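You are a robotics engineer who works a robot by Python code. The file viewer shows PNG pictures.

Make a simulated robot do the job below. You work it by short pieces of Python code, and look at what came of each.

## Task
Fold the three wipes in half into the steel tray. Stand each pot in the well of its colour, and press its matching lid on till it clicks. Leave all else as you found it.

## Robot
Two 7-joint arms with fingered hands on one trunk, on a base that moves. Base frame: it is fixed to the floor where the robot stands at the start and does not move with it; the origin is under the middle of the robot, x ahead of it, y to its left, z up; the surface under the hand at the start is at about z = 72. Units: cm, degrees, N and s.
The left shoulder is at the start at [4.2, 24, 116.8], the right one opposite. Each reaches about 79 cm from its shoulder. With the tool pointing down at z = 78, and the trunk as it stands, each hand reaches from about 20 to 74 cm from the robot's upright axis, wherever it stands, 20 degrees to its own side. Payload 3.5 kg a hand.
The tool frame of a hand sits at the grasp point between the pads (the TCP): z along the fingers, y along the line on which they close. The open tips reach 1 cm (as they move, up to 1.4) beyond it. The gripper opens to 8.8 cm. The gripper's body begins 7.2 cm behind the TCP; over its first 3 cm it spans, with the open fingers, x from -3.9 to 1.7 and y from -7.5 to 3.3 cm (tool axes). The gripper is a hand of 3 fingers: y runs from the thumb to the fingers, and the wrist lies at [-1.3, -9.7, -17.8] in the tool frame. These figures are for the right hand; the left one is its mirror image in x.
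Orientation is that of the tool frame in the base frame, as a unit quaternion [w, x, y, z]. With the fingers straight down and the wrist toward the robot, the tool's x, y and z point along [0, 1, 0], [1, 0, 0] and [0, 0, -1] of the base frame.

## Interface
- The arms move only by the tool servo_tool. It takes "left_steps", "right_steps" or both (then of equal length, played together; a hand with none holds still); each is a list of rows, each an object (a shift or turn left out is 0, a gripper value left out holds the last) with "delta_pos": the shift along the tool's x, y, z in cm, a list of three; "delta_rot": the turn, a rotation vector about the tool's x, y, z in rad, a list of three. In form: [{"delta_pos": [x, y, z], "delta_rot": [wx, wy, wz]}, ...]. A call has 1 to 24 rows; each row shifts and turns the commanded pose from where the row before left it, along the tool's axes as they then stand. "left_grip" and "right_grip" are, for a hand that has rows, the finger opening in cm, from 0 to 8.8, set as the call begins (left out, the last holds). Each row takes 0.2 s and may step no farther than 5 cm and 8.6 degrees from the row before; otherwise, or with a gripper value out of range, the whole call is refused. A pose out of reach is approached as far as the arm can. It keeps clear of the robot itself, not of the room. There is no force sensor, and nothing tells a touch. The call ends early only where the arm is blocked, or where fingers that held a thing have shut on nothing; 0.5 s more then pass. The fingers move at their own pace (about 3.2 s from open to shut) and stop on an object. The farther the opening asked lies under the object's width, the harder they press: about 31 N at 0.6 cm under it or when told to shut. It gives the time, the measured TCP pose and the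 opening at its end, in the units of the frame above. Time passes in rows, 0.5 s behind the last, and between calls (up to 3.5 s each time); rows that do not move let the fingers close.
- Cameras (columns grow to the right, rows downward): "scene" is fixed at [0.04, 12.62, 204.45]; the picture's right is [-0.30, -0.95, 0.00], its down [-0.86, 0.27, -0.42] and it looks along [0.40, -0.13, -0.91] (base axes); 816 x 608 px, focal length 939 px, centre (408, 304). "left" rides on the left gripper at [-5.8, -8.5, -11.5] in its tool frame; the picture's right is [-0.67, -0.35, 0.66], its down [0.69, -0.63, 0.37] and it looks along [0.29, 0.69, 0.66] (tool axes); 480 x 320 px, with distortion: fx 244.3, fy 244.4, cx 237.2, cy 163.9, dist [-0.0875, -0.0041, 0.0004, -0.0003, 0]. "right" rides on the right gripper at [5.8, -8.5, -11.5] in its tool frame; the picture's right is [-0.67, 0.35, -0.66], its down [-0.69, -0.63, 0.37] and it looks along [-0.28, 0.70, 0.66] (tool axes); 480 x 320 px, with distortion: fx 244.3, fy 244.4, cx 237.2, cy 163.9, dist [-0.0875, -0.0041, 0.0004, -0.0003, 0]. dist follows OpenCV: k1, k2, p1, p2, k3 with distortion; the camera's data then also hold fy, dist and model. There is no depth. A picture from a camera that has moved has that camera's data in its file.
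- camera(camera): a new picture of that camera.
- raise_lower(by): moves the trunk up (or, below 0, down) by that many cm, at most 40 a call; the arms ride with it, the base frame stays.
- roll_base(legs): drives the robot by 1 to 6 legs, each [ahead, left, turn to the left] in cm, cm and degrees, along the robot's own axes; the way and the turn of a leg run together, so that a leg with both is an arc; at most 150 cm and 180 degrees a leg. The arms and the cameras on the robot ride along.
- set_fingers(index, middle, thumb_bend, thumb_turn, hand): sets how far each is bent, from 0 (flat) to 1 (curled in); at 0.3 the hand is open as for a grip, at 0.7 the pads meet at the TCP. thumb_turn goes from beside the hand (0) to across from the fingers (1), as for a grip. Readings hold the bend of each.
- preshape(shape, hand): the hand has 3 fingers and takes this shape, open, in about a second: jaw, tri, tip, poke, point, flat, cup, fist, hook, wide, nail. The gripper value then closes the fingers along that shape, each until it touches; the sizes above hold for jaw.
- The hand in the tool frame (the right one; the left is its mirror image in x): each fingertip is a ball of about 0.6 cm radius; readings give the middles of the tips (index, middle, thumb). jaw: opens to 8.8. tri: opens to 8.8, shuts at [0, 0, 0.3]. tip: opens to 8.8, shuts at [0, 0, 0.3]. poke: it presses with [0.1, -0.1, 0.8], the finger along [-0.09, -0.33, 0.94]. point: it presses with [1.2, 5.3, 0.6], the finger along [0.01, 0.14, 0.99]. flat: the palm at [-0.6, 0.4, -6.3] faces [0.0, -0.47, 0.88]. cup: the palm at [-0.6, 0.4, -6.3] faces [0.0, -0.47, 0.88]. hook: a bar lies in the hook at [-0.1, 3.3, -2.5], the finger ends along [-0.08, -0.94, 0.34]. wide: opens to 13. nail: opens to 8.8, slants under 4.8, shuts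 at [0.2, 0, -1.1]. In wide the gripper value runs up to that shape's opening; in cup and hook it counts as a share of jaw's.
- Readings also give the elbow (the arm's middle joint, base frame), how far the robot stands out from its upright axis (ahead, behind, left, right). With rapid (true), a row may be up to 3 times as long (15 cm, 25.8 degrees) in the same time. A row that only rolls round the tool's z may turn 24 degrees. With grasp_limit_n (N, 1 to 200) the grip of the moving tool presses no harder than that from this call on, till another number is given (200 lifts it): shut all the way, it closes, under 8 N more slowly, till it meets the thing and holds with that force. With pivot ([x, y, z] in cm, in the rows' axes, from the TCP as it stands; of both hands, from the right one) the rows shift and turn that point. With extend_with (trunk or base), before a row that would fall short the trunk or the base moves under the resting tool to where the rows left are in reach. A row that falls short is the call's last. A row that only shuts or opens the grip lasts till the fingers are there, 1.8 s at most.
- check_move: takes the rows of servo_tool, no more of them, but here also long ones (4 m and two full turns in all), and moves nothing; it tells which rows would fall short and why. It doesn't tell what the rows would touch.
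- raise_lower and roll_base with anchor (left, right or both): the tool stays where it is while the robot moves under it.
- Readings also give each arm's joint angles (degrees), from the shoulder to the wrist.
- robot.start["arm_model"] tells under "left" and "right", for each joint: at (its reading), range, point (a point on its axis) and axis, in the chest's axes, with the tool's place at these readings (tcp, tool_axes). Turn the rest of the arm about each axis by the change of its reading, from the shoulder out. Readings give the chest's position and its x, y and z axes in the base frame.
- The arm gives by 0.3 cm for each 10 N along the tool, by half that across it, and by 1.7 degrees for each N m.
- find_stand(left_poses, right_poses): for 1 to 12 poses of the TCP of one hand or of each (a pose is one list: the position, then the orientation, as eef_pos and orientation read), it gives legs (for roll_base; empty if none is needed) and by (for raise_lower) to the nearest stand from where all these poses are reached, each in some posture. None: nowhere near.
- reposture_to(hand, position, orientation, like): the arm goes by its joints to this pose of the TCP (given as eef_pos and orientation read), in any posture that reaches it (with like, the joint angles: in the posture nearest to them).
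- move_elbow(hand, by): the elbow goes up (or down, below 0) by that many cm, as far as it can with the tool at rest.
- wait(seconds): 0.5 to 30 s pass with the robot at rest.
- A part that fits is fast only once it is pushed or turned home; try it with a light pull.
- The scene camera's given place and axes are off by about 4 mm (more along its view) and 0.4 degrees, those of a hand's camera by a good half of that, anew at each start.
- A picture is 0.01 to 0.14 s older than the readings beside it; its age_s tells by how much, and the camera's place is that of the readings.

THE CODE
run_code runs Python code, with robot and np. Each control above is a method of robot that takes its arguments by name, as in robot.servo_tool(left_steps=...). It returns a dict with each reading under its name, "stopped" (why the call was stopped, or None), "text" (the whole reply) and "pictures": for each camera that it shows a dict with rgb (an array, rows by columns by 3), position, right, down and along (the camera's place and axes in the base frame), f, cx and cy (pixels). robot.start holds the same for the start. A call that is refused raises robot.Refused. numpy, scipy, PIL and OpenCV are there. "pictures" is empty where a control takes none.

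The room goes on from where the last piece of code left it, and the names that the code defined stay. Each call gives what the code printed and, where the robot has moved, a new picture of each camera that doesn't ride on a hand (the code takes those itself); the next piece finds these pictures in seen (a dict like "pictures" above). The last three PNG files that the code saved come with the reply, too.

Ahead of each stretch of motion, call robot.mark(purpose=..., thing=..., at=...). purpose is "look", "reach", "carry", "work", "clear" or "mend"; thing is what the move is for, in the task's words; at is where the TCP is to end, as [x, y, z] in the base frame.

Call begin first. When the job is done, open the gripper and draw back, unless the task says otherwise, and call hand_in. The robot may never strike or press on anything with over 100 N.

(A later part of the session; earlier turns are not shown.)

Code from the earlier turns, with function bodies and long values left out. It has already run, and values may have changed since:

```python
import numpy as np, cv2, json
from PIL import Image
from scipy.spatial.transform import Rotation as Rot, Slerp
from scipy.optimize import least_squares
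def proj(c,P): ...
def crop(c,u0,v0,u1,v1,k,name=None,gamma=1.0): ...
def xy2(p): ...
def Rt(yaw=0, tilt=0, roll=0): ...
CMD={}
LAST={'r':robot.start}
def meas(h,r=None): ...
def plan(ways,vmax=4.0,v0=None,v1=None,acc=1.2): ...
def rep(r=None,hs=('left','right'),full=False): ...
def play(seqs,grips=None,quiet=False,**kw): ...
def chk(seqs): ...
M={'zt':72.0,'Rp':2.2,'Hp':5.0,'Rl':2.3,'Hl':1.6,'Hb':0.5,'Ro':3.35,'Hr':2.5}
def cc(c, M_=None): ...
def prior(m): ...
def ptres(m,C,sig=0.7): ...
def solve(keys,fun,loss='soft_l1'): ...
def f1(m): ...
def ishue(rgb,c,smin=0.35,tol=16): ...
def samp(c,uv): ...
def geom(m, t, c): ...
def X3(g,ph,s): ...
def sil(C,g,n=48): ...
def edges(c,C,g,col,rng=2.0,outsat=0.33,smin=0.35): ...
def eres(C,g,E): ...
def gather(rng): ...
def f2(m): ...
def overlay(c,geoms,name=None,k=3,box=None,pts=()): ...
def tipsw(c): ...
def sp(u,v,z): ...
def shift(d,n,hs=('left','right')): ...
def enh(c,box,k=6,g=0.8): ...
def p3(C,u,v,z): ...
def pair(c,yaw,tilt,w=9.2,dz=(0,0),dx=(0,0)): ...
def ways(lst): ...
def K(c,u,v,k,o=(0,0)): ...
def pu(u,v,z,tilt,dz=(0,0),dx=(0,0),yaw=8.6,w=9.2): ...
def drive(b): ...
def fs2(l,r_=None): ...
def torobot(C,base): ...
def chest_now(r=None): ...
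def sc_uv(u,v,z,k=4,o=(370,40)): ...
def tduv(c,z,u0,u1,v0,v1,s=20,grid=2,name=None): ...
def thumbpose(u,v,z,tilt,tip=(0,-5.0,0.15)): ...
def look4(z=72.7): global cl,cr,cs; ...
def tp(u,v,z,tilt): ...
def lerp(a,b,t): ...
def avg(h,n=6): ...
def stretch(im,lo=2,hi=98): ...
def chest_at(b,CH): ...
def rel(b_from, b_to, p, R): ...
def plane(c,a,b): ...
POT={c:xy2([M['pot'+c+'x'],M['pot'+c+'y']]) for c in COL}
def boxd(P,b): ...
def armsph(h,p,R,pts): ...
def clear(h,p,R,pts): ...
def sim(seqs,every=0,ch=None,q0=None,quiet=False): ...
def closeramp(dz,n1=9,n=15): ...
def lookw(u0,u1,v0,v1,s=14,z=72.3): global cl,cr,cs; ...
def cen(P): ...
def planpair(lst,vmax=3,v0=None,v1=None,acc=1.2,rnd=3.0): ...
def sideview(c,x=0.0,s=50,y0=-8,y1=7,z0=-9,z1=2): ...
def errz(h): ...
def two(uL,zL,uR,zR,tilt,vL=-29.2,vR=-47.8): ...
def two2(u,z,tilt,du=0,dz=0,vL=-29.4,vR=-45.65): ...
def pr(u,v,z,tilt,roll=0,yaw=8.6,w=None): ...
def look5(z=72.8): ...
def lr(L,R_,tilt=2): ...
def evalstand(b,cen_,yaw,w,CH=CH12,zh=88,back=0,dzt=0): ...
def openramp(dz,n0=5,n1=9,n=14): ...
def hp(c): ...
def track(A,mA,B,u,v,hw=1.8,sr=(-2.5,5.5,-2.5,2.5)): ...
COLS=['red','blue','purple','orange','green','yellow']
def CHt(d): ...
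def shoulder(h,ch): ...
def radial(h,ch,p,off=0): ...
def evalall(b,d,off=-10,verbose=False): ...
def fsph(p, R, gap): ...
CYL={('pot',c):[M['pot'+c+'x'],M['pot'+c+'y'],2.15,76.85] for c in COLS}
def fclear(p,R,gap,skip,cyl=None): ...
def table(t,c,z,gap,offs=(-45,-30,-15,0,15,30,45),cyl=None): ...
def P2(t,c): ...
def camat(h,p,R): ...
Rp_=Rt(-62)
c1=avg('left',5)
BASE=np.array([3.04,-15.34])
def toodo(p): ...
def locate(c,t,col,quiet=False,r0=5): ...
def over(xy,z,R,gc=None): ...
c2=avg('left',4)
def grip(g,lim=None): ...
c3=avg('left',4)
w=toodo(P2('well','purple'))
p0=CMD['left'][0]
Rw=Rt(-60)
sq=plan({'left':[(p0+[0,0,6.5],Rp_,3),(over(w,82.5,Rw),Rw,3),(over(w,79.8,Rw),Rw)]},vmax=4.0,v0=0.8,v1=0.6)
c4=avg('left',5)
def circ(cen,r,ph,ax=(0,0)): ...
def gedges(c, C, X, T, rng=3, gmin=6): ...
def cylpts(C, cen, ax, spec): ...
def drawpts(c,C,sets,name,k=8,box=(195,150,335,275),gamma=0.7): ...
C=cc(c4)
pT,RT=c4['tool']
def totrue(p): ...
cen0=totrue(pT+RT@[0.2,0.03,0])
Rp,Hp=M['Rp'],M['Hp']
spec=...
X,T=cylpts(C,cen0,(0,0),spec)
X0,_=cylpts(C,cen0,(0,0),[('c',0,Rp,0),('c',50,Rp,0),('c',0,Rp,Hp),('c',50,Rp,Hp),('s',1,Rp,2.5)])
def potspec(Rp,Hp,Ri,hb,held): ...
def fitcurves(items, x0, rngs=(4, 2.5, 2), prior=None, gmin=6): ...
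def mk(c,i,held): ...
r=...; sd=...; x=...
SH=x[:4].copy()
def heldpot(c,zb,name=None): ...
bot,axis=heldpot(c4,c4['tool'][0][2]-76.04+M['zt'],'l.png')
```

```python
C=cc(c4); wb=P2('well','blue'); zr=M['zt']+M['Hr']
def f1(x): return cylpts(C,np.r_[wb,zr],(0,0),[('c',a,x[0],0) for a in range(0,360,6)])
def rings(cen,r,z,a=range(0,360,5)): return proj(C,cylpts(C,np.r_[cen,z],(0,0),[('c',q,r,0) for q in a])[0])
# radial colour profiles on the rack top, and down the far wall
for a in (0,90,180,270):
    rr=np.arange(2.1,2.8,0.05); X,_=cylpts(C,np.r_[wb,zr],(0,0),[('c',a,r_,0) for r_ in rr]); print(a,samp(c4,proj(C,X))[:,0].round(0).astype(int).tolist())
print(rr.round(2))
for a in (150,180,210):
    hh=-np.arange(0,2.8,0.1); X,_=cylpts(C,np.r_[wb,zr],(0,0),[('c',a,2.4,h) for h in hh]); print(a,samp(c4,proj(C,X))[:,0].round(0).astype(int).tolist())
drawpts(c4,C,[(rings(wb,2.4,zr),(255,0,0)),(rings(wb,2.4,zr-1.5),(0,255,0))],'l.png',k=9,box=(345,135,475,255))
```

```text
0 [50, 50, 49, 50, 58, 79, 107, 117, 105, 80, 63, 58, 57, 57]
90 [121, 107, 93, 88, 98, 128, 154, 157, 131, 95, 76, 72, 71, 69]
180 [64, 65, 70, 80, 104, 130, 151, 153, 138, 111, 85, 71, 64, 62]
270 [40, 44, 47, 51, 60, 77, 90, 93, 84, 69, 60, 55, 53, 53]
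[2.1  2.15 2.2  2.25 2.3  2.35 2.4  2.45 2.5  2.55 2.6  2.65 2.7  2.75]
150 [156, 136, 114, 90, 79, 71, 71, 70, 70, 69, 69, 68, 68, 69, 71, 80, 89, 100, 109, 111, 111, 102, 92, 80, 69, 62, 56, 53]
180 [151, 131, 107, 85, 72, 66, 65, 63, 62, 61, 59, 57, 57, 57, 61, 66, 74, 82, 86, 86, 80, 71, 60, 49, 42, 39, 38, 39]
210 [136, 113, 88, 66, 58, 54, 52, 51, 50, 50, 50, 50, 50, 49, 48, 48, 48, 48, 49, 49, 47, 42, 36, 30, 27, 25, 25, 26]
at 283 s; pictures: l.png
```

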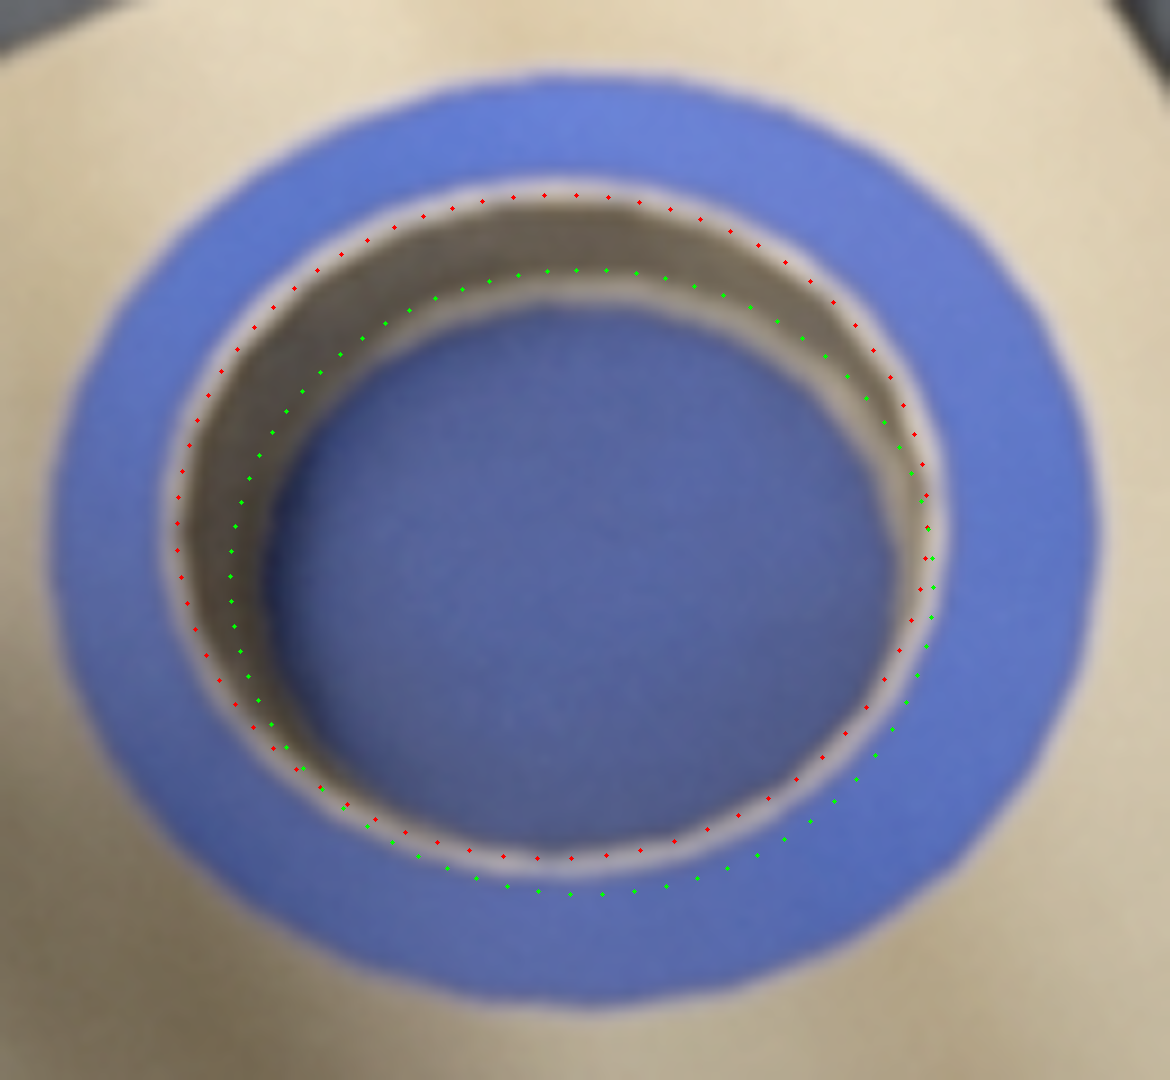

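```python
d=P2('well','purple')-bot[:2]+np.array([-0.02,0.02]); p0,R0=CMD['left']
sq=plan({'left':[(p0+[d[0],d[1],-0.8],R0,0.3),(np.r_[p0[:2]+d,77.6],R0)]},vmax=0.8,v0=0.7,v1=0.4)
play(sq); rep(hs=('left',),full=True)
c5=avg('left',4); c5['st']='S'
b5,ax5=heldpot(c5,c5['tool'][0][2]-3.82,'l.png'); print((b5[:2]-P2('well','purple')).round(2))
```

```text
L pos [ 46.53 -40.16  77.5 ] err [ 0.01  0.02 -0.1 ] rot [-0.1  0.1  0.3] gap 3.58 elb [36.7, -2.8, 95.3]
  t 284.3 stopped None base [3.04, -15.34, -21.3] chest [3.98, -15.35, 117.24]
L pos [ 46.53 -40.16  77.5 ] err [ 0.01  0.02 -0.1 ] rot [-0.1  0.1  0.3] gap 3.58 elb [36.7, -2.8, 95.3] q [47.6, 9.7, -51.3, 79.0, 42.6, -71.3, 44.9] tips [[-0.55, 2.38, 0.3], [1.01, 2.45, 0.31], [0.05, -2.4, 0.24]] bend [0.54, 0.53, 0.55, 1.0]
  t 284.3 stopped None base [3.04, -15.34, -21.3] chest [3.98, -15.35, 117.24]
held: foot offset [ 0.33 -0.25 -0.09] tilt [-1.3 -0.4] sd [0.02 0.02] [0.3 0.3] n 70 med 0.24 foot in tool [0.37 0.41 3.91] grip pt [0.37 0.33 0.31]
[ 0.18 -0.02]
at 284 s; pictures: scene, l.png
```

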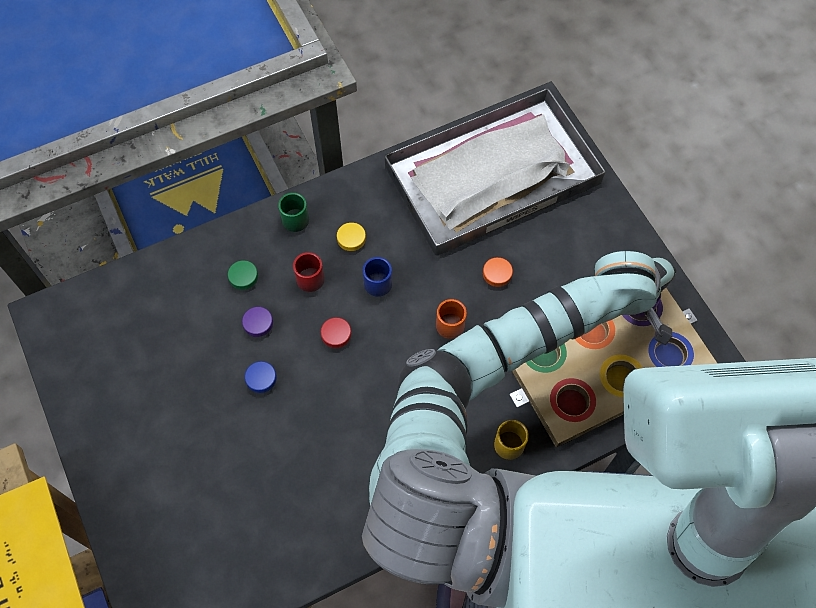

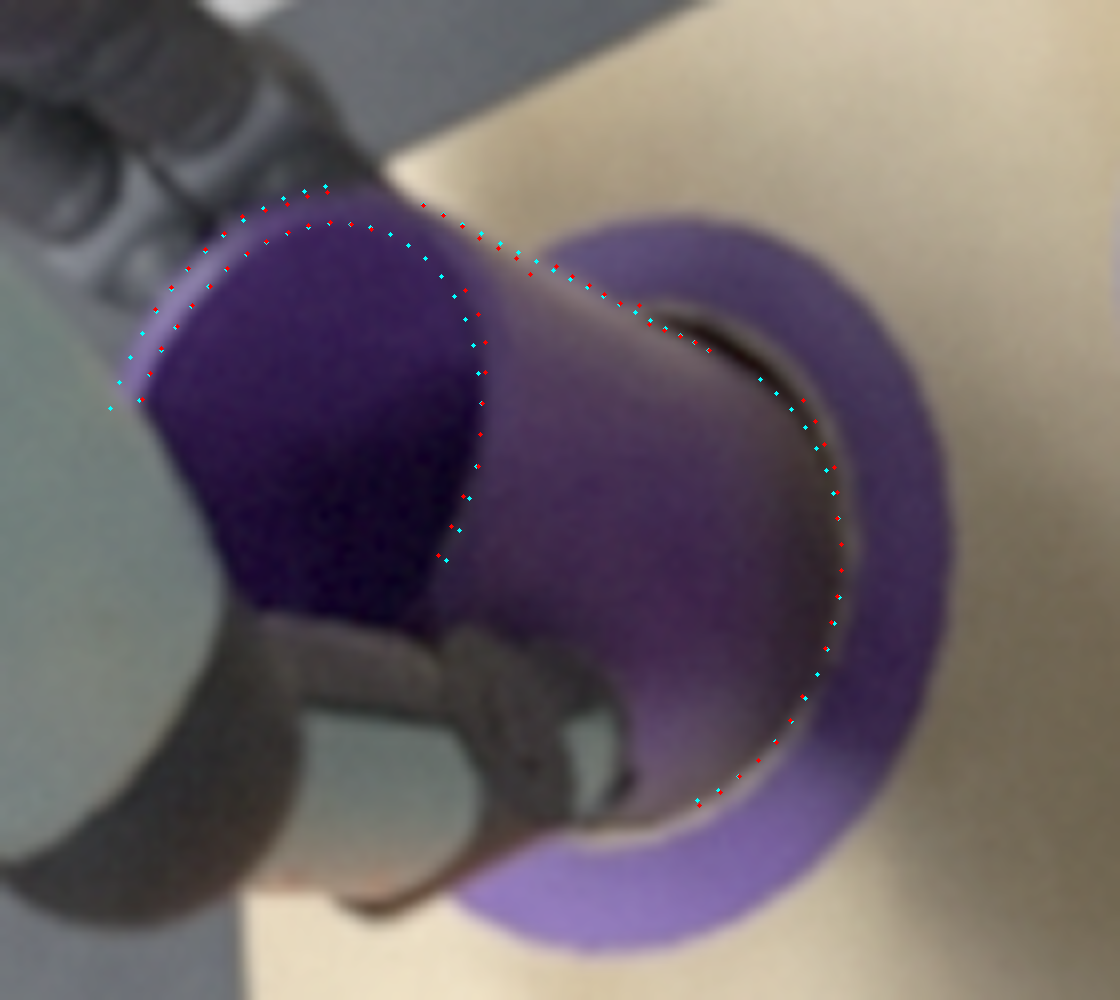

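```python
p0,R0=CMD['left']
sq=plan({'left':[(np.r_[p0[:2],76.55],R0)]},vmax=0.45,v0=0.45,v1=0.3)
play(sq); rep(hs=('left',),full=True)
c6=avg('left',4); c6['st']='S'
b6,ax6=heldpot(c6,c6['tool'][0][2]-3.82,'l.png')
```

```text
L pos [ 46.53 -40.17  76.57] err [0.01 0.01 0.02] rot [-0.1  0.1  0.3] gap 3.58 elb [36.4, -2.8, 95.1]
  t 285.4 stopped None base [3.04, -15.34, -21.3] chest [3.96, -15.34, 117.24]
L pos [ 46.53 -40.17  76.57] err [0.01 0.01 0.02] rot [-0.1  0.1  0.3] gap 3.58 elb [36.4, -2.8, 95.1] q [47.2, 9.3, -51.8, 77.4, 41.6, -69.3, 44.2] tips [[-0.55, 2.38, 0.3], [1.01, 2.45, 0.31], [0.05, -2.4, 0.24]] bend [0.54, 0.53, 0.55, 1.0]
  t 285.4 stopped None base [3.04, -15.34, -21.3] chest [3.96, -15.34, 117.24]
held: foot offset [-0.2   0.23  0.07] tilt [3.6 3.3] sd [0.03 0.03] [0.3 0.2] n 61 med 0.27 foot in tool [ 0.15 -0.28  3.75] grip pt [0.21 0.03 0.15]
at 285 s; pictures: scene, l.png
```

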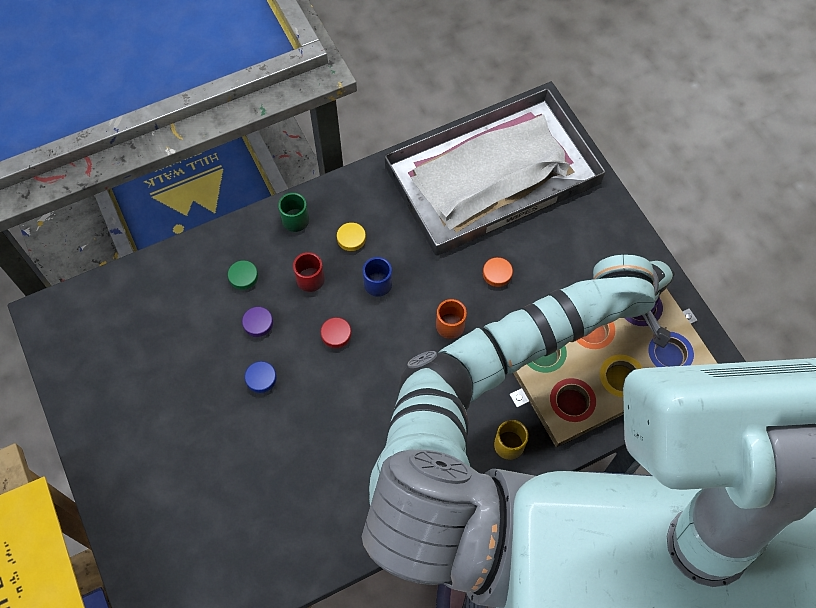

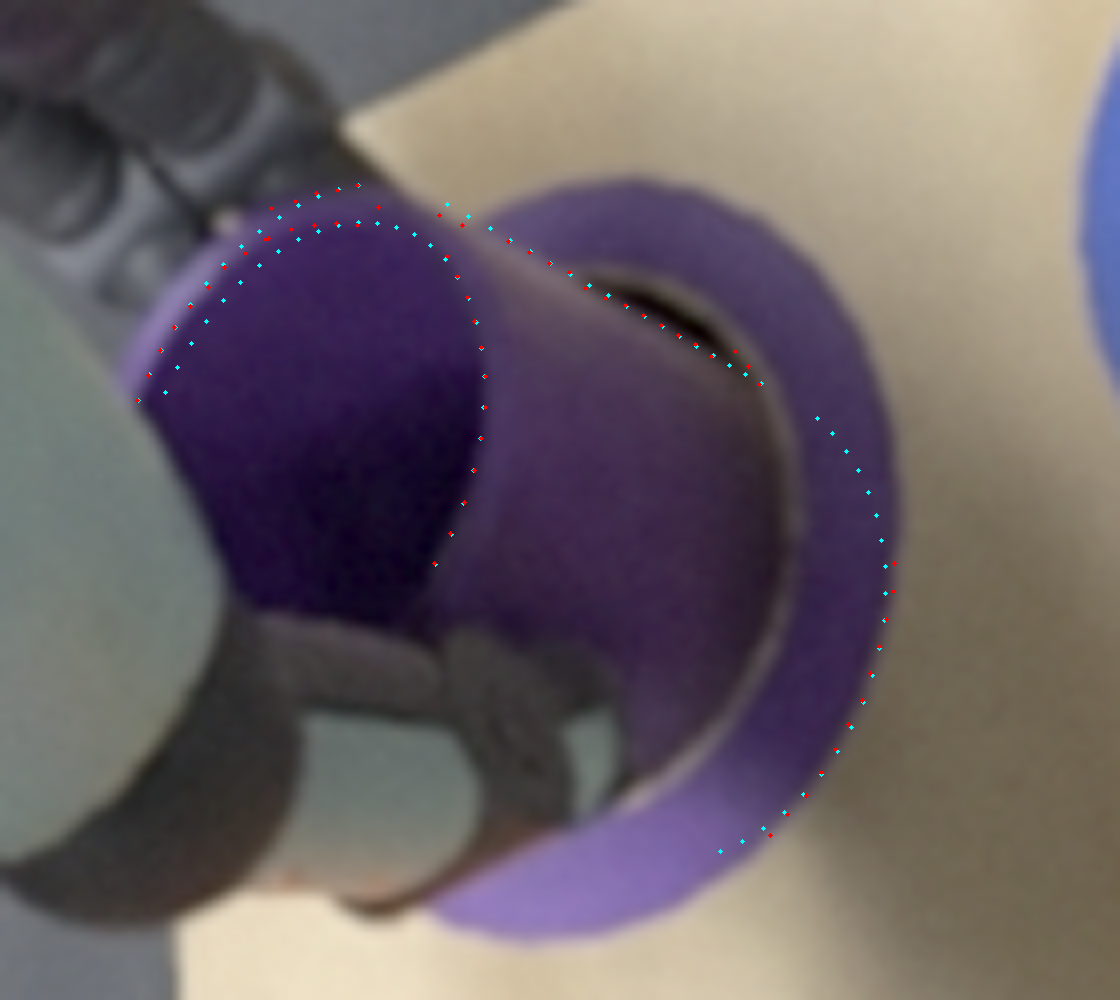

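```python
M['Rp'],M['Hp']=2.2,4.88
GC=np.array([0.3,0.15,0.])
ZF=72.75   # floor of the wells
def letgo(thing,g=5.2):
    robot.mark(purpose='clear',thing=thing,at=CMD['left'][0].round(1).tolist()); grip(g)
def arc(p1,R1,zup,zdn,r0=3.5,r1=3.5,v0=1.0,v1=0.6,via=()):
    p0,R0=CMD['left']
    w=[(np.r_[p0[:2],zup],R0,r0)]+list(via)+[(np.r_[p1[:2],zdn],R1,r1),(np.array(p1),R1)]
    return plan({'left':w},vmax=4.4,v0=v0,v1=v1)
def pathclear(sq,gap,skip=()):
    b=(9,'')
    S=sq['left']; prev=CMD['left']
    for i,(p,R) in enumerate(S):
        for t in (0.5,1): b=min(b,fclear(prev[0]*(1-t)+p*t,R,gap,skip)+(i,))
        prev=(p,R)
    return b
def setpot(col):
    w=P2('well',col); CYL[('pot',col)]=[w[0],w[1],2.2,77.7]; POT[col]=(*xy2(np.r_[w,0])[:2],77.7)
def topot(col,yaw,go=True):
    R=Rt(yaw); p=over(toodo(P2('pot',col)),76.05,R); sq=arc(p,R,83,82.5)
    print(col,'rows',len(sq['left']),'fingers',pathclear(sq,6.2)); sim(sq)
    if not go: return sq
    robot.mark(purpose='reach',thing=col+' pot',at=p.round(1).tolist())
    play(sq,grips={'left':6.2})
    c=avg('left',4); c['st']='S'; b,ax=heldpot(c,M['zt'],'l.png'); return c,b
x_=x.copy(); M['potorangex'],M['potorangey']=53.63,-11.81
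letgo('purple pot'); setpot('purple'); rep(hs=('left',))
c7,b7=topot('orange',-40)
```

```text
L pos [ 46.54 -40.14  76.51] err [ 0.02  0.04 -0.04] rot [-0.1  0.1  0.3] gap 5.13 elb [36.4, -2.8, 95.1]
  t 286.5 stopped None base [3.04, -15.34, -21.3] chest [3.98, -15.35, 117.24]
orange rows 14 fingers (0.7, 'potpurple', 0)
left max err 0.01 clear (5.3, 'body/potorange', 13) q end [ 19.  43. -33. 108.  45. -68.  46.] elb [35. 15. 95.]
L pos [ 53.22 -11.96  76.03] err [-0.03  0.09 -0.02] rot [ 0.  -0.1  0.2] gap 6.1 elb [31.9, 20.1, 95.1]
  t 289.8 stopped None base [3.04, -15.34, -21.3] chest [3.98, -15.22, 117.21]
held: foot offset [ 0.14 -0.05  0.08] tilt [0.1 0. ] sd [0.02 0.01] [0.2 0.2] n 80 med 0.16 foot in tool [0.25 0.17 3.81] grip pt [0.25 0.17 0.21]
at 290 s; pictures: scene, l.png
```

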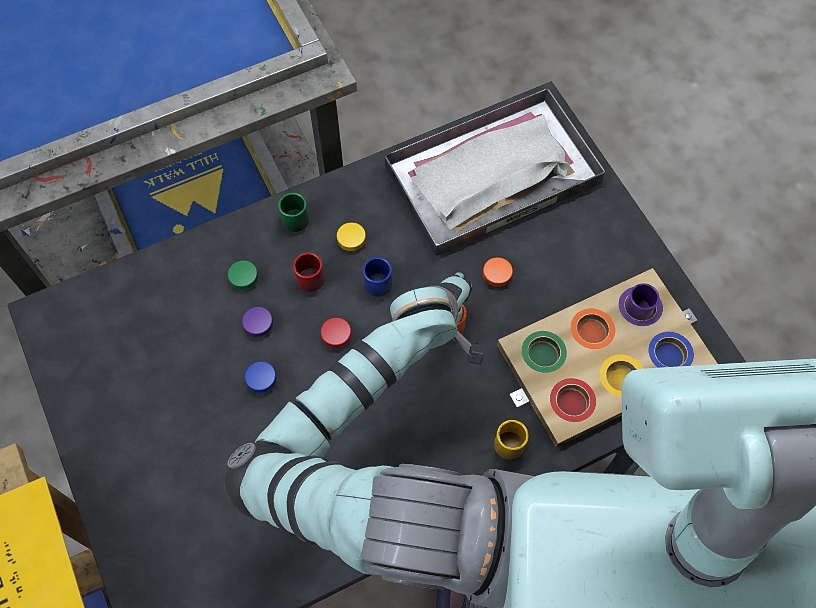

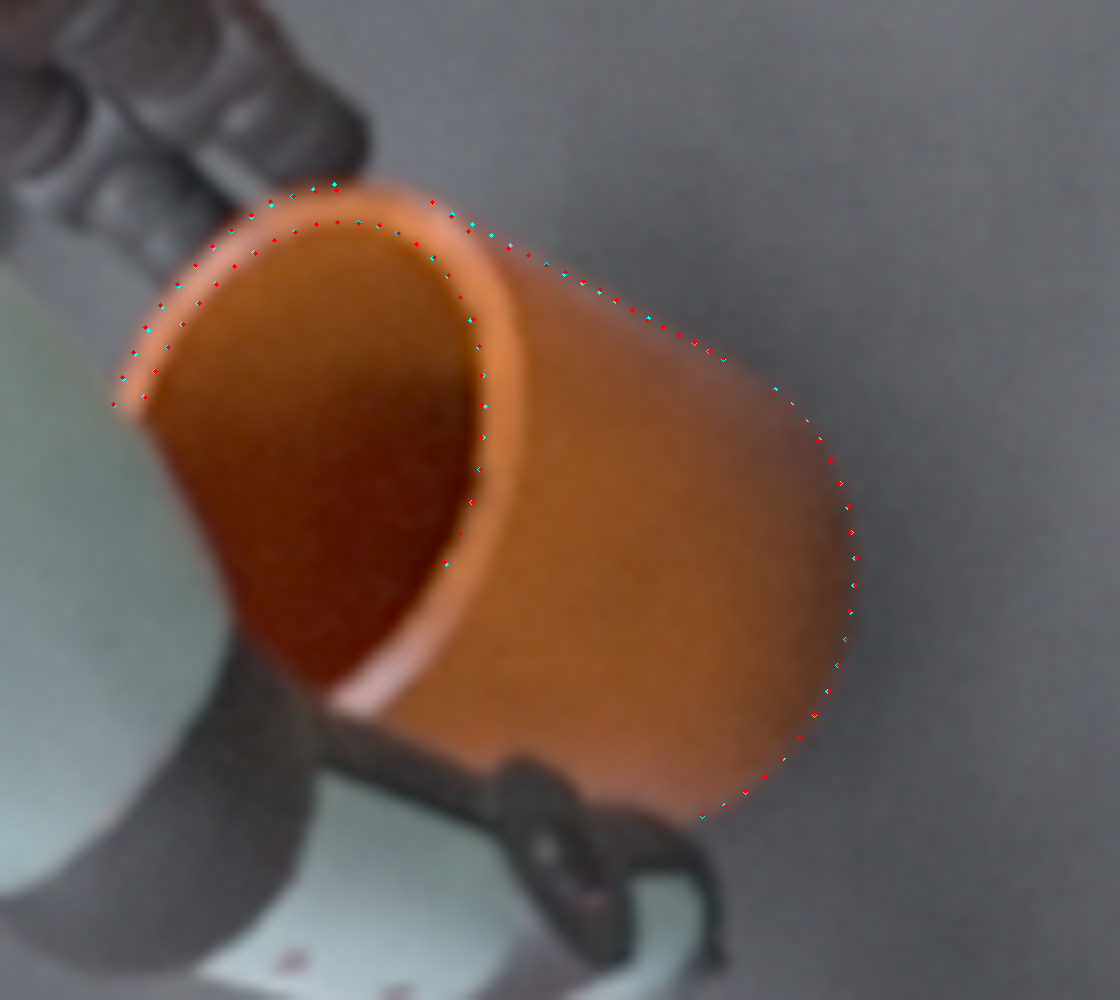

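```python
def carryclear(sq,skip,foot=3.9,r=2.25):
    b=(9,''); prev=CMD['left']
    for i,(p,R) in enumerate(sq['left']):
        for t in (0.25,0.5,0.75,1):
            q=prev[0]*(1-t)+p*t+R@GC
            for k,(x,y,r2,zt) in CYL.items():
                if k in skip: continue
                d=np.hypot(max(np.hypot(q[0]-x,q[1]-y)-r-r2,0),max(q[2]-foot-zt,0)); b=min(b,(round(float(d),1),'%s%s'%k,i))
        prev=(p,R)
    return b
def towell(col,yaw,z=83.5):
    grip(2.8,16); print('gap',LAST['r']['left_finger_gap'],LAST['r']['left_fingertips'])
    assert 3.3<LAST['r']['left_finger_gap']<4.3
    zg=meas('left')[0][2]; R=Rt(yaw); w=toodo(P2('well',col)); p=over(w,79.1,R); sq=arc(p,R,z,z,3,3,v0=0.8)
    cl_=carryclear(sq,[('pot',col)]); print('rows',len(sq['left']),'pot',cl_,'fingers',pathclear(sq,4.0,[('pot',col)])); sim(sq); assert cl_[0]>0.7
    robot.mark(purpose='carry',thing=col+' pot',at=over(w,76.55,R).round(1).tolist())
    play(sq)
    return lookwell(col,zg)
def lookwell(col,zg):
    c=avg('left',5); c['st']='S'
    b,ax=heldpot(c,c['tool'][0][2]-(zg-M['zt'])+0.08,'l.png')
    locate(c,'well',col,r0=3); d=P2('well',col)-b[:2]; print('correction',d.round(2)); return d,zg
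def seat(col,d,zg):
    p0,R0=CMD['left']; zt_=ZF+(zg-M['zt'])-0.12
    sq=plan({'left':[(p0+[d[0],d[1],-0.45],R0,0.2),(np.r_[p0[:2]+d,zt_],R0)]},vmax=0.7,v0=0.55,v1=0.35)
    play(sq); e=errz('left'); return e
d,zg=towell('orange',-48,82.5)
```

```text
gap 3.67 [[-0.47, 2.41, 0.25], [1.01, 2.42, 0.34], [0.04, -2.58, 0.2]]
rows 12 pot (3.9, 'potpurple', 9) fingers (3.2, 'potpurple', 11)
left max err 0.01 clear (6.0, 'body/potorange', 0) q end [ 37.  19. -49. 101.  39. -87.  62.] elb [35. -1. 93.]
L pos [ 45.31 -31.99  79.07] err [ 0.01  0.01 -0.03] rot [0.1 0.1 0.3] gap 3.56 elb [34.8, 4.1, 92.5]
  t 293.7 stopped None base [3.04, -15.34, -21.3] chest [3.98, -15.32, 117.21]
held: foot offset [ 0.1   0.12 -0.05] tilt [-0.   0.6] sd [0.02 0.01] [0.3 0.2] n 76 med 0.18 foot in tool [0.36 0.02 3.85] grip pt [0.39 0.04 0.25]
wellorange n 33 res 0.12+-0.30 moved [-0.08 -0.  ] odo [ 45.54 -31.92]
correction [-0.04 -0.16]
at 294 s; pictures: scene, l.png
```

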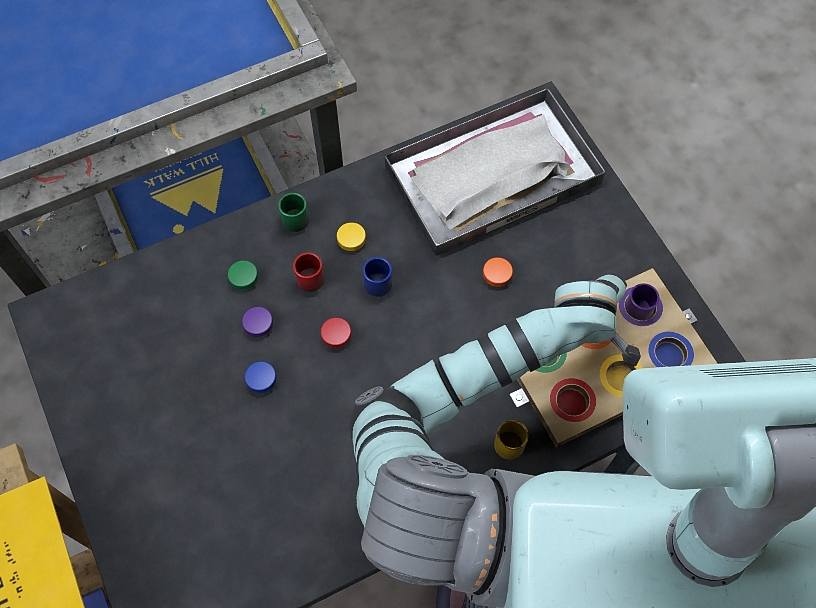

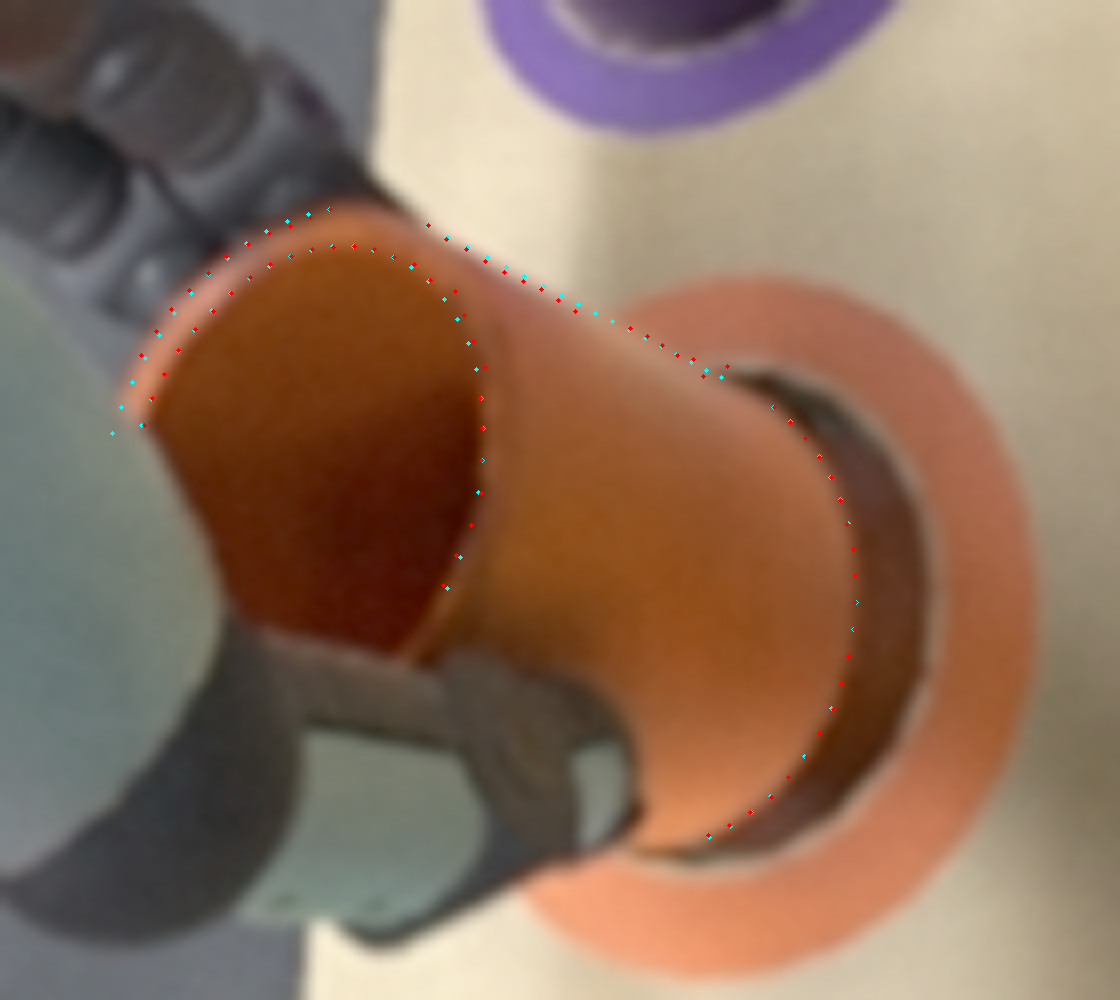

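```python
def seatcheck(col,d,zg):
    e=seat(col,d,zg)
    c=avg('left',3); c['st']='S'; crop(c,195,150,335,275,6,'l2.png',0.7)
    # the rim alone tells whether the pot has slipped or tipped in the fingers
    C=cc(c); w=P2('well',col)
    f=lambda x: cylpts(C,np.array([w[0]+x[0],w[1]+x[1],ZF+x[2]]),(0,0),[s for s in potspec(*SH,True) if s[3]>2.0])
    x,sd,r,Es=fitcurves([(c,f)],np.zeros(3),prior=lambda x:np.array([x[2]/0.2*0.4]))
    print('z err %.2f'%e,'pot against well',x.round(2),'n',len(r),np.median(np.abs(r)).round(2))
    assert e<0.3 and abs(x[2])<0.45 and np.hypot(*x[:2])<0.35
seatcheck('orange',d,zg)
letgo('orange pot'); setpot('orange')
c8,b8=topot('blue',-28)
```

```text
L pos [ 45.27 -32.13  76.6 ] err [0.01 0.03 0.08] rot [0.  0.3 0.2] gap 3.55 elb [34.3, 4.2, 92.1]
  t 294.9 stopped None base [3.04, -15.34, -21.3] chest [3.96, -15.31, 117.21]
z err 0.08 pot against well [ 0.22 -0.07 -0.19] n 47 0.32
blue rows 15 fingers (0.8, 'potblue', 13)
left max err 0.01 clear (5.3, 'body/potblue', 14) q end [ 22.  47. -24.  91.  53. -61.  38.] elb [37. 15. 97.]
L pos [63.47 -3.52 76.01] err [-0.03  0.09 -0.04] rot [0.1 0.1 0. ] gap 6.16 elb [33.81, 21.0, 97.1]
  t 300.1 stopped None base [3.04, -15.34, -21.3] chest [4.0, -15.2, 117.21]
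held: foot offset [ 0.21 -0.08  0.  ] tilt [0.  0.2] sd [0.02 0.01] [0.2 0.2] n 74 med 0.14 foot in tool [0.22 0.26 3.86] grip pt [0.23 0.27 0.26]
at 300 s; pictures: scene, l2.png, l.png
```

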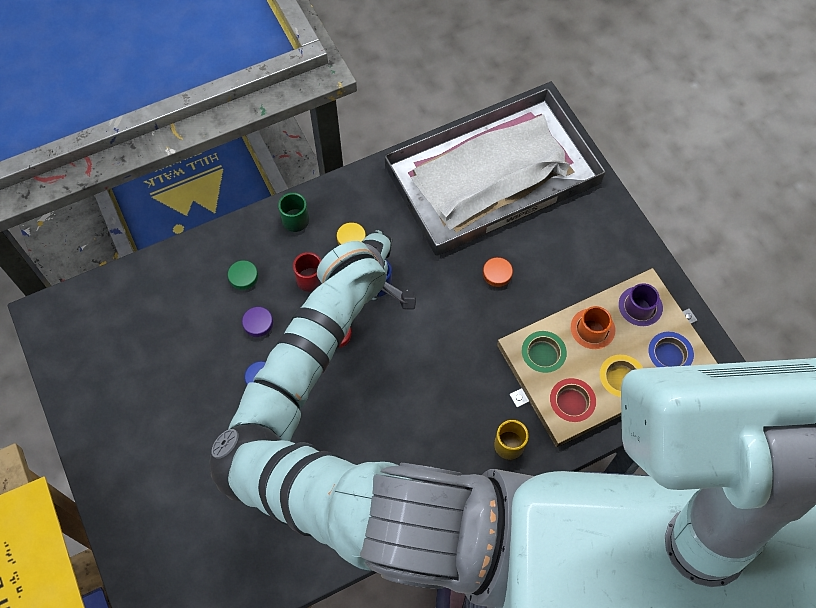

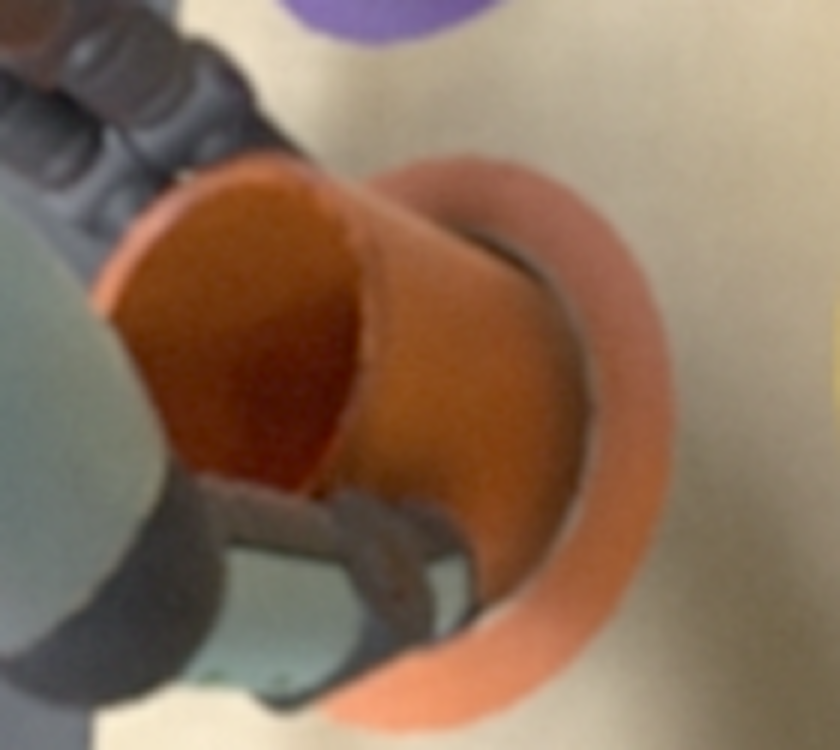

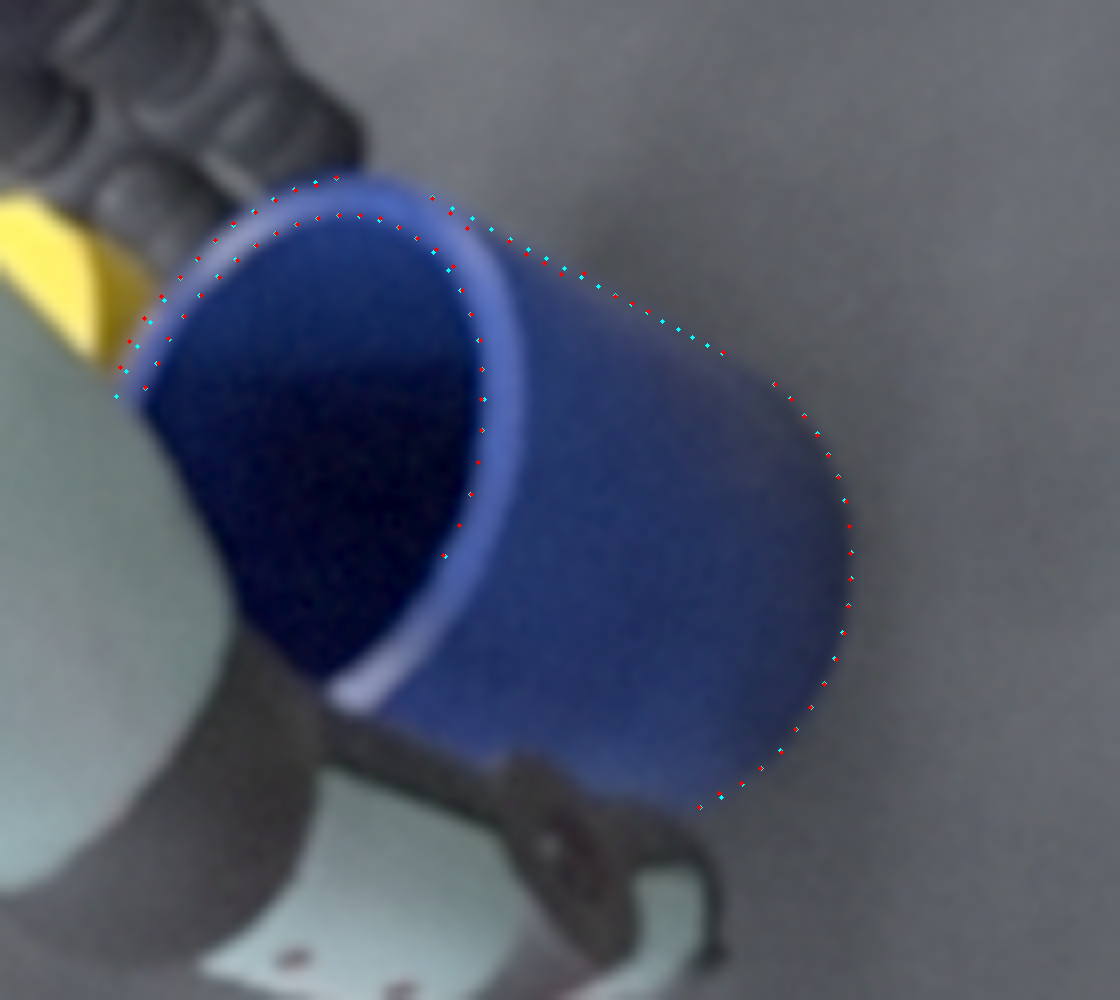

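```python
d,zg=towell('blue',-56,83.3)
```

```text
gap 3.67 [[-0.6, 2.4, 0.36], [0.92, 2.33, 0.28], [-0.03, -2.57, 0.23]]
rows 18 pot (1.7, 'potorange', 10) fingers (3.9, 'rack', 17)
left max err 0.01 clear (6.0, 'body/potblue', 0) q end [ 44.   4. -57.  89.  36. -85.  64.] elb [33. -9. 94.]
L pos [ 38.18 -41.58  79.05] err [ 0.06  0.02 -0.05] rot [-0.1  0.2  0.2] gap 3.53 elb [34.8, -4.0, 94.3]
  t 305.8 stopped None base [3.04, -15.34, -21.3] chest [3.96, -15.36, 117.22]
held: foot offset [0.17 0.03 0.03] tilt [-0.8 -0.3] sd [0.02 0.02] [0.3 0.2] n 73 med 0.23 foot in tool [0.37 0.1  3.74] grip pt [0.37 0.05 0.14]
wellblue n 31 res 0.13+-0.11 moved [0.03 0.05] odo [ 38.48 -41.51]
correction [-0.05 -0.05]
at 306 s; pictures: scene, l.png
```

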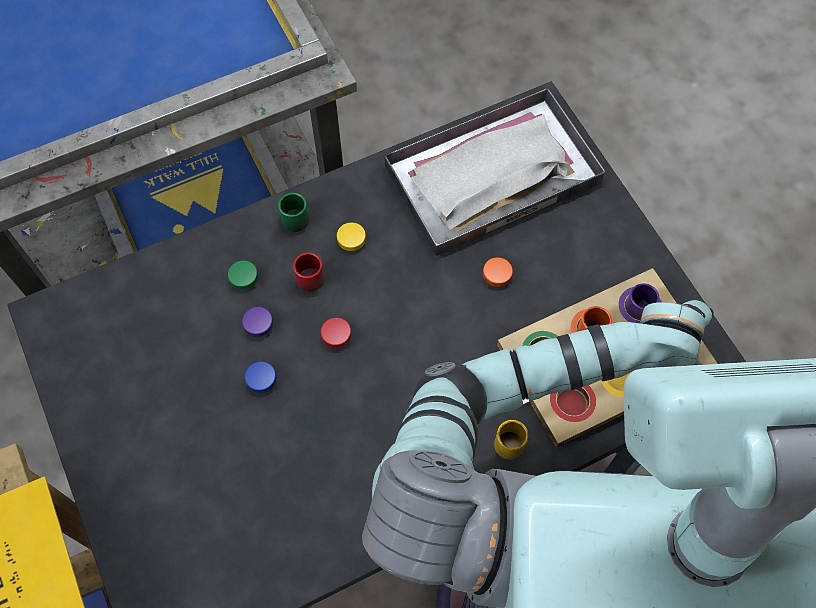

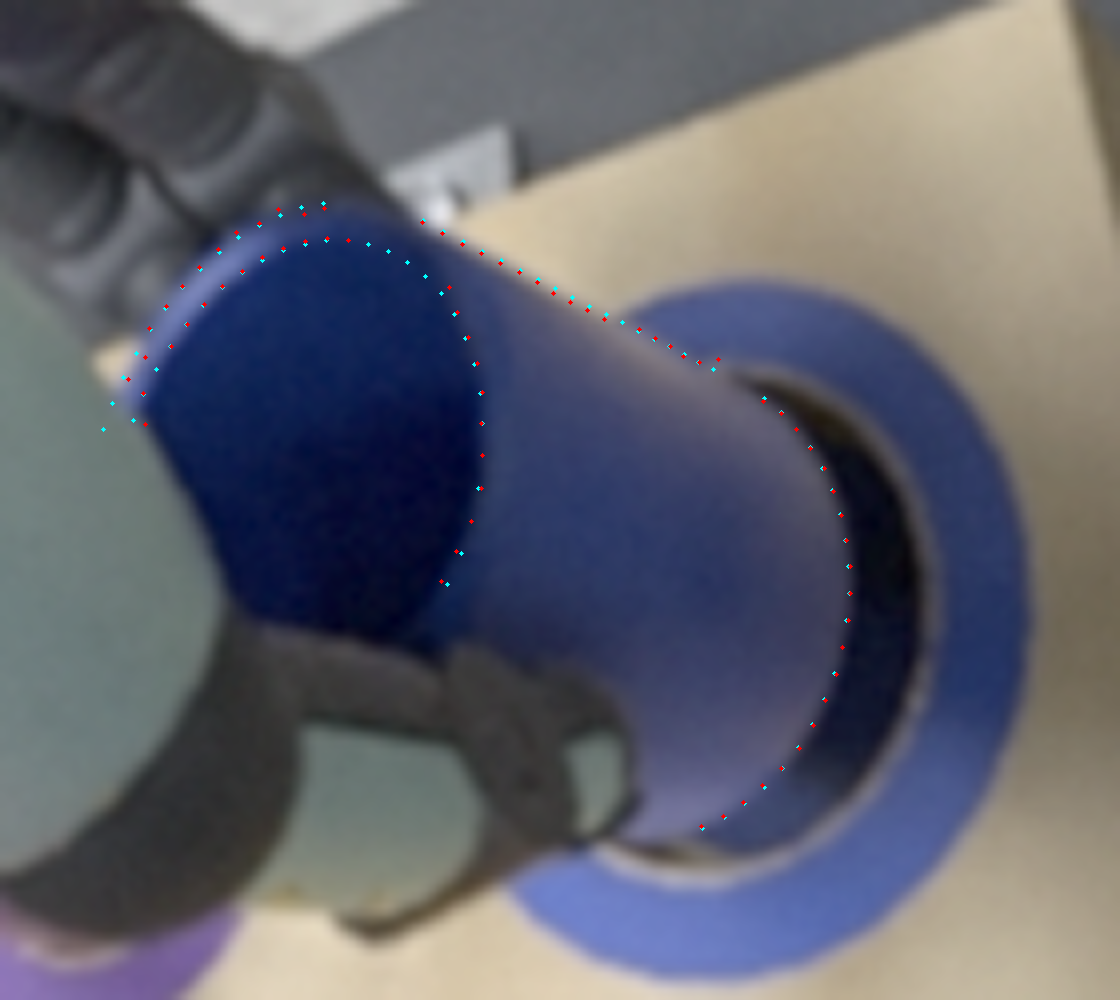

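```python
seatcheck('blue',d,zg)
letgo('blue pot'); setpot('blue')
sq=topot('yellow',-55,go=False); o=chk(sq)
if o['text'].startswith('every row is in reach'): c9,b9=topot('yellow',-55)
```

```text
L pos [ 38.13 -41.62  76.54] err [0.05 0.03 0.05] rot [-0.1  0.2  0.3] gap 3.53 elb [34.3, -3.9, 93.9]
  t 307.1 stopped None base [3.04, -15.34, -21.3] chest [3.94, -15.35, 117.23]
z err 0.05 pot against well [ 0.04 -0.04 -0.08] n 43 0.25
yellow rows 14 fingers (0.8, 'potblue', 0)
left max err 0.01 clear (5.3, 'body/potyellow', 13) q end [ 11.  49. -58. 135.  24. -75.  64.] elb [31. 19. 95.]
check: every row is in reach
left fingertips at the last pose, as now bent (base frame): [[34.1, -16.8, 75.7], [35.3, -16.1, 75.7], [30.9, -11.2, 75.7]]
yellow rows 14 fingers (0.8, 'potblue', 0)
left max err 0.01 clear (5.3, 'body/potyellow', 13) q end [ 11.  49. -58. 135.  24. -75.  64.] elb [31. 19. 95.]
L pos [ 32.77 -13.92  76.03] err [ 0.05  0.1  -0.02] rot [-0.   0.1  0.2] gap 6.16 elb [28.5, 23.5, 95.5]
  t 311.6 stopped None base [3.04, -15.34, -21.3] chest [3.93, -15.21, 117.19]
held: foot offset [ 0.06 -0.06  0.05] tilt [-0.1 -0.2] sd [0.02 0.01] [0.3 0.3] n 77 med 0.18 foot in tool [0.22 0.11 3.84] grip pt [0.21 0.1  0.24]
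at 312 s; pictures: scene, l2.png, l.png
```

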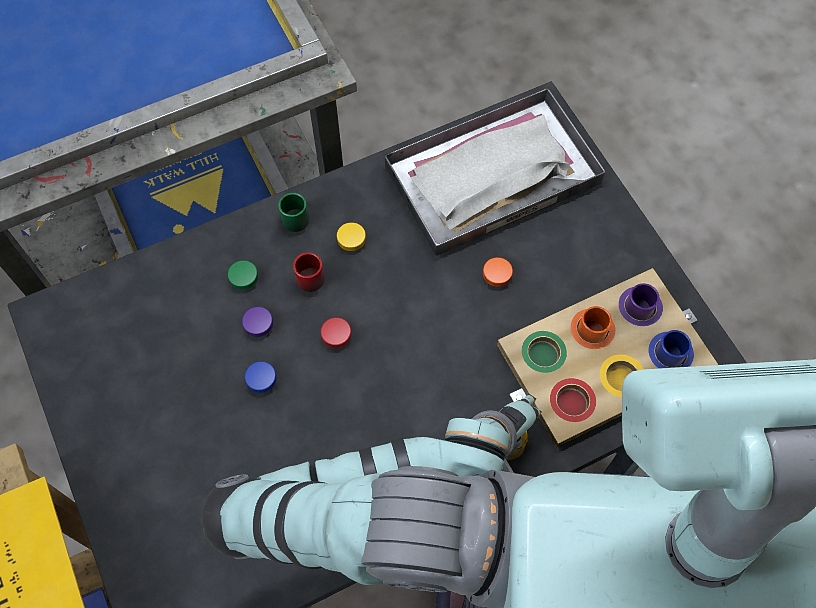

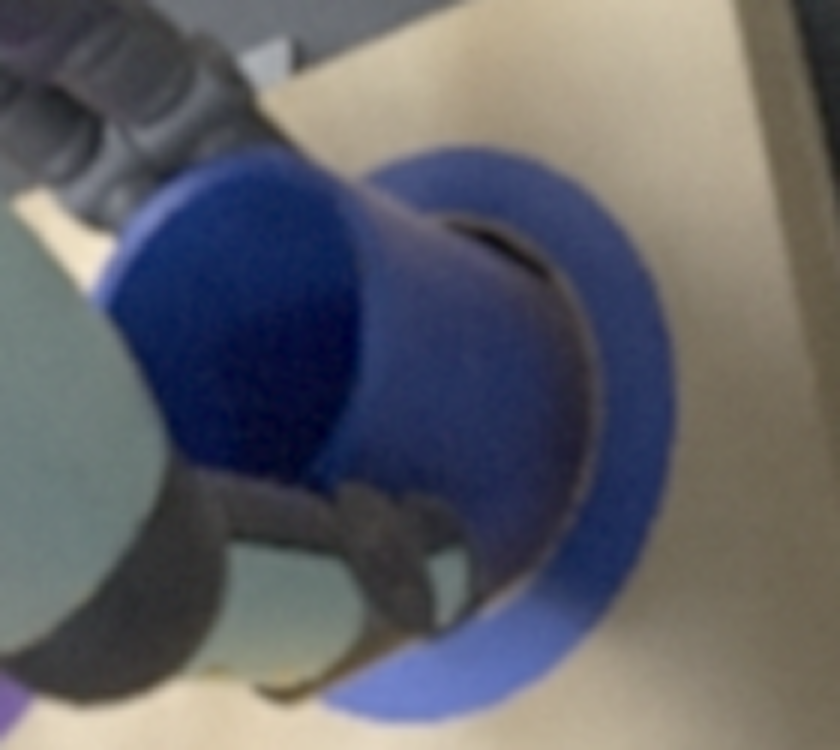

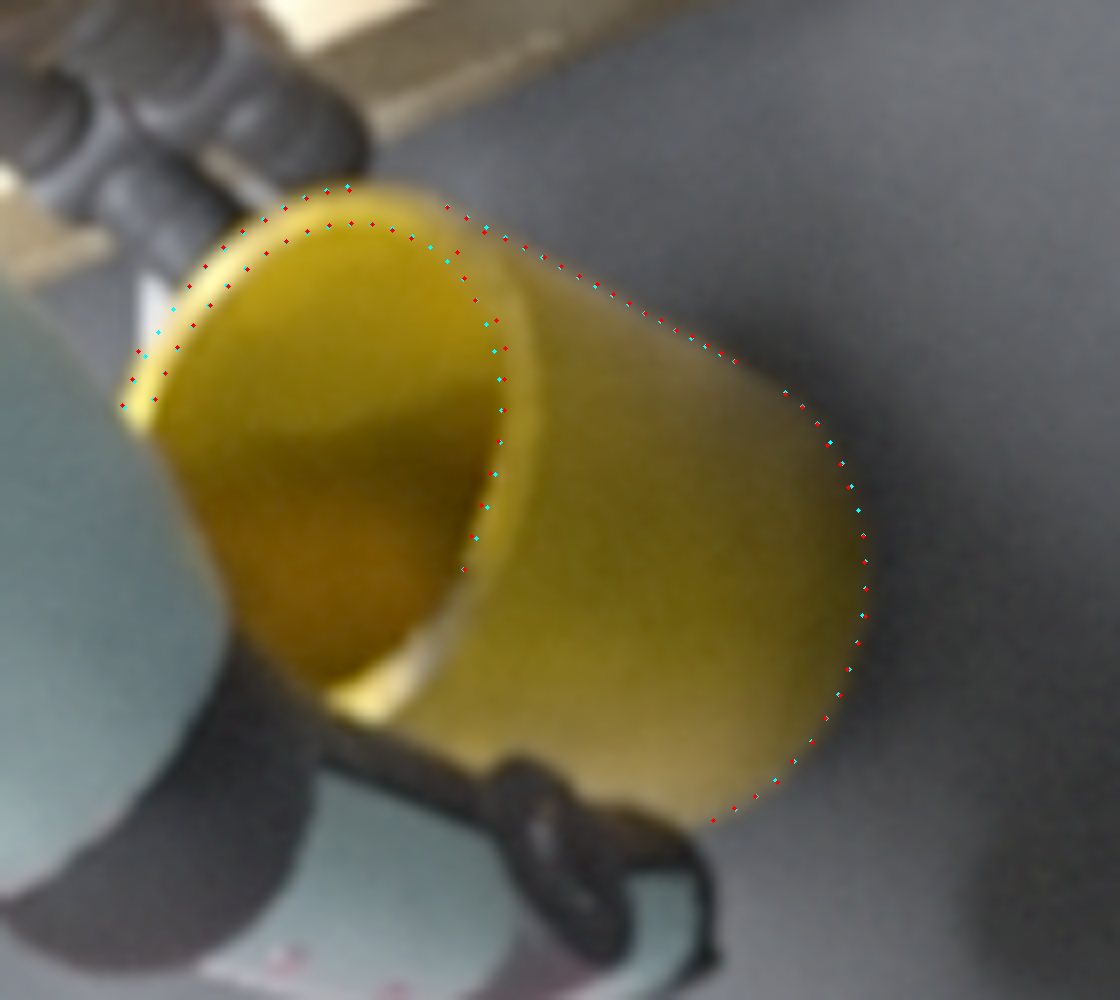

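```python
d,zg=towell('yellow',-55,81.8)
```

```text
gap 3.55 [[-0.6, 2.29, 0.29], [1.0, 2.45, 0.31], [0.01, -2.6, 0.18]]
rows 11 pot (3.9, 'potblue', 8) fingers (3.1, 'potblue', 10)
left max err 0.01 clear (6.1, 'body/potyellow', 0) q end [ 36.  18. -59. 108.  38. -91.  69.] elb [34. -1. 92.]
L pos [ 36.92 -33.23  79.1 ] err [ 0.05 -0.02  0.  ] rot [0.  0.  0.2] gap 3.46 elb [34.2, 3.8, 92.0]
  t 315.4 stopped None base [3.04, -15.34, -21.3] chest [3.97, -15.33, 117.17]
held: foot offset [0.05 0.04 0.06] tilt [-0.3 -0.4] sd [0.02 0.02] [0.3 0.2] n 67 med 0.19 foot in tool [0.27 0.03 3.71] grip pt [ 0.25 -0.    0.11]
wellyellow n 33 res 0.10+-0.41 moved [0.04 0.01] odo [ 37.25 -33.15]
correction [ 0.1  -0.05]
at 315 s; pictures: scene, l.png
```

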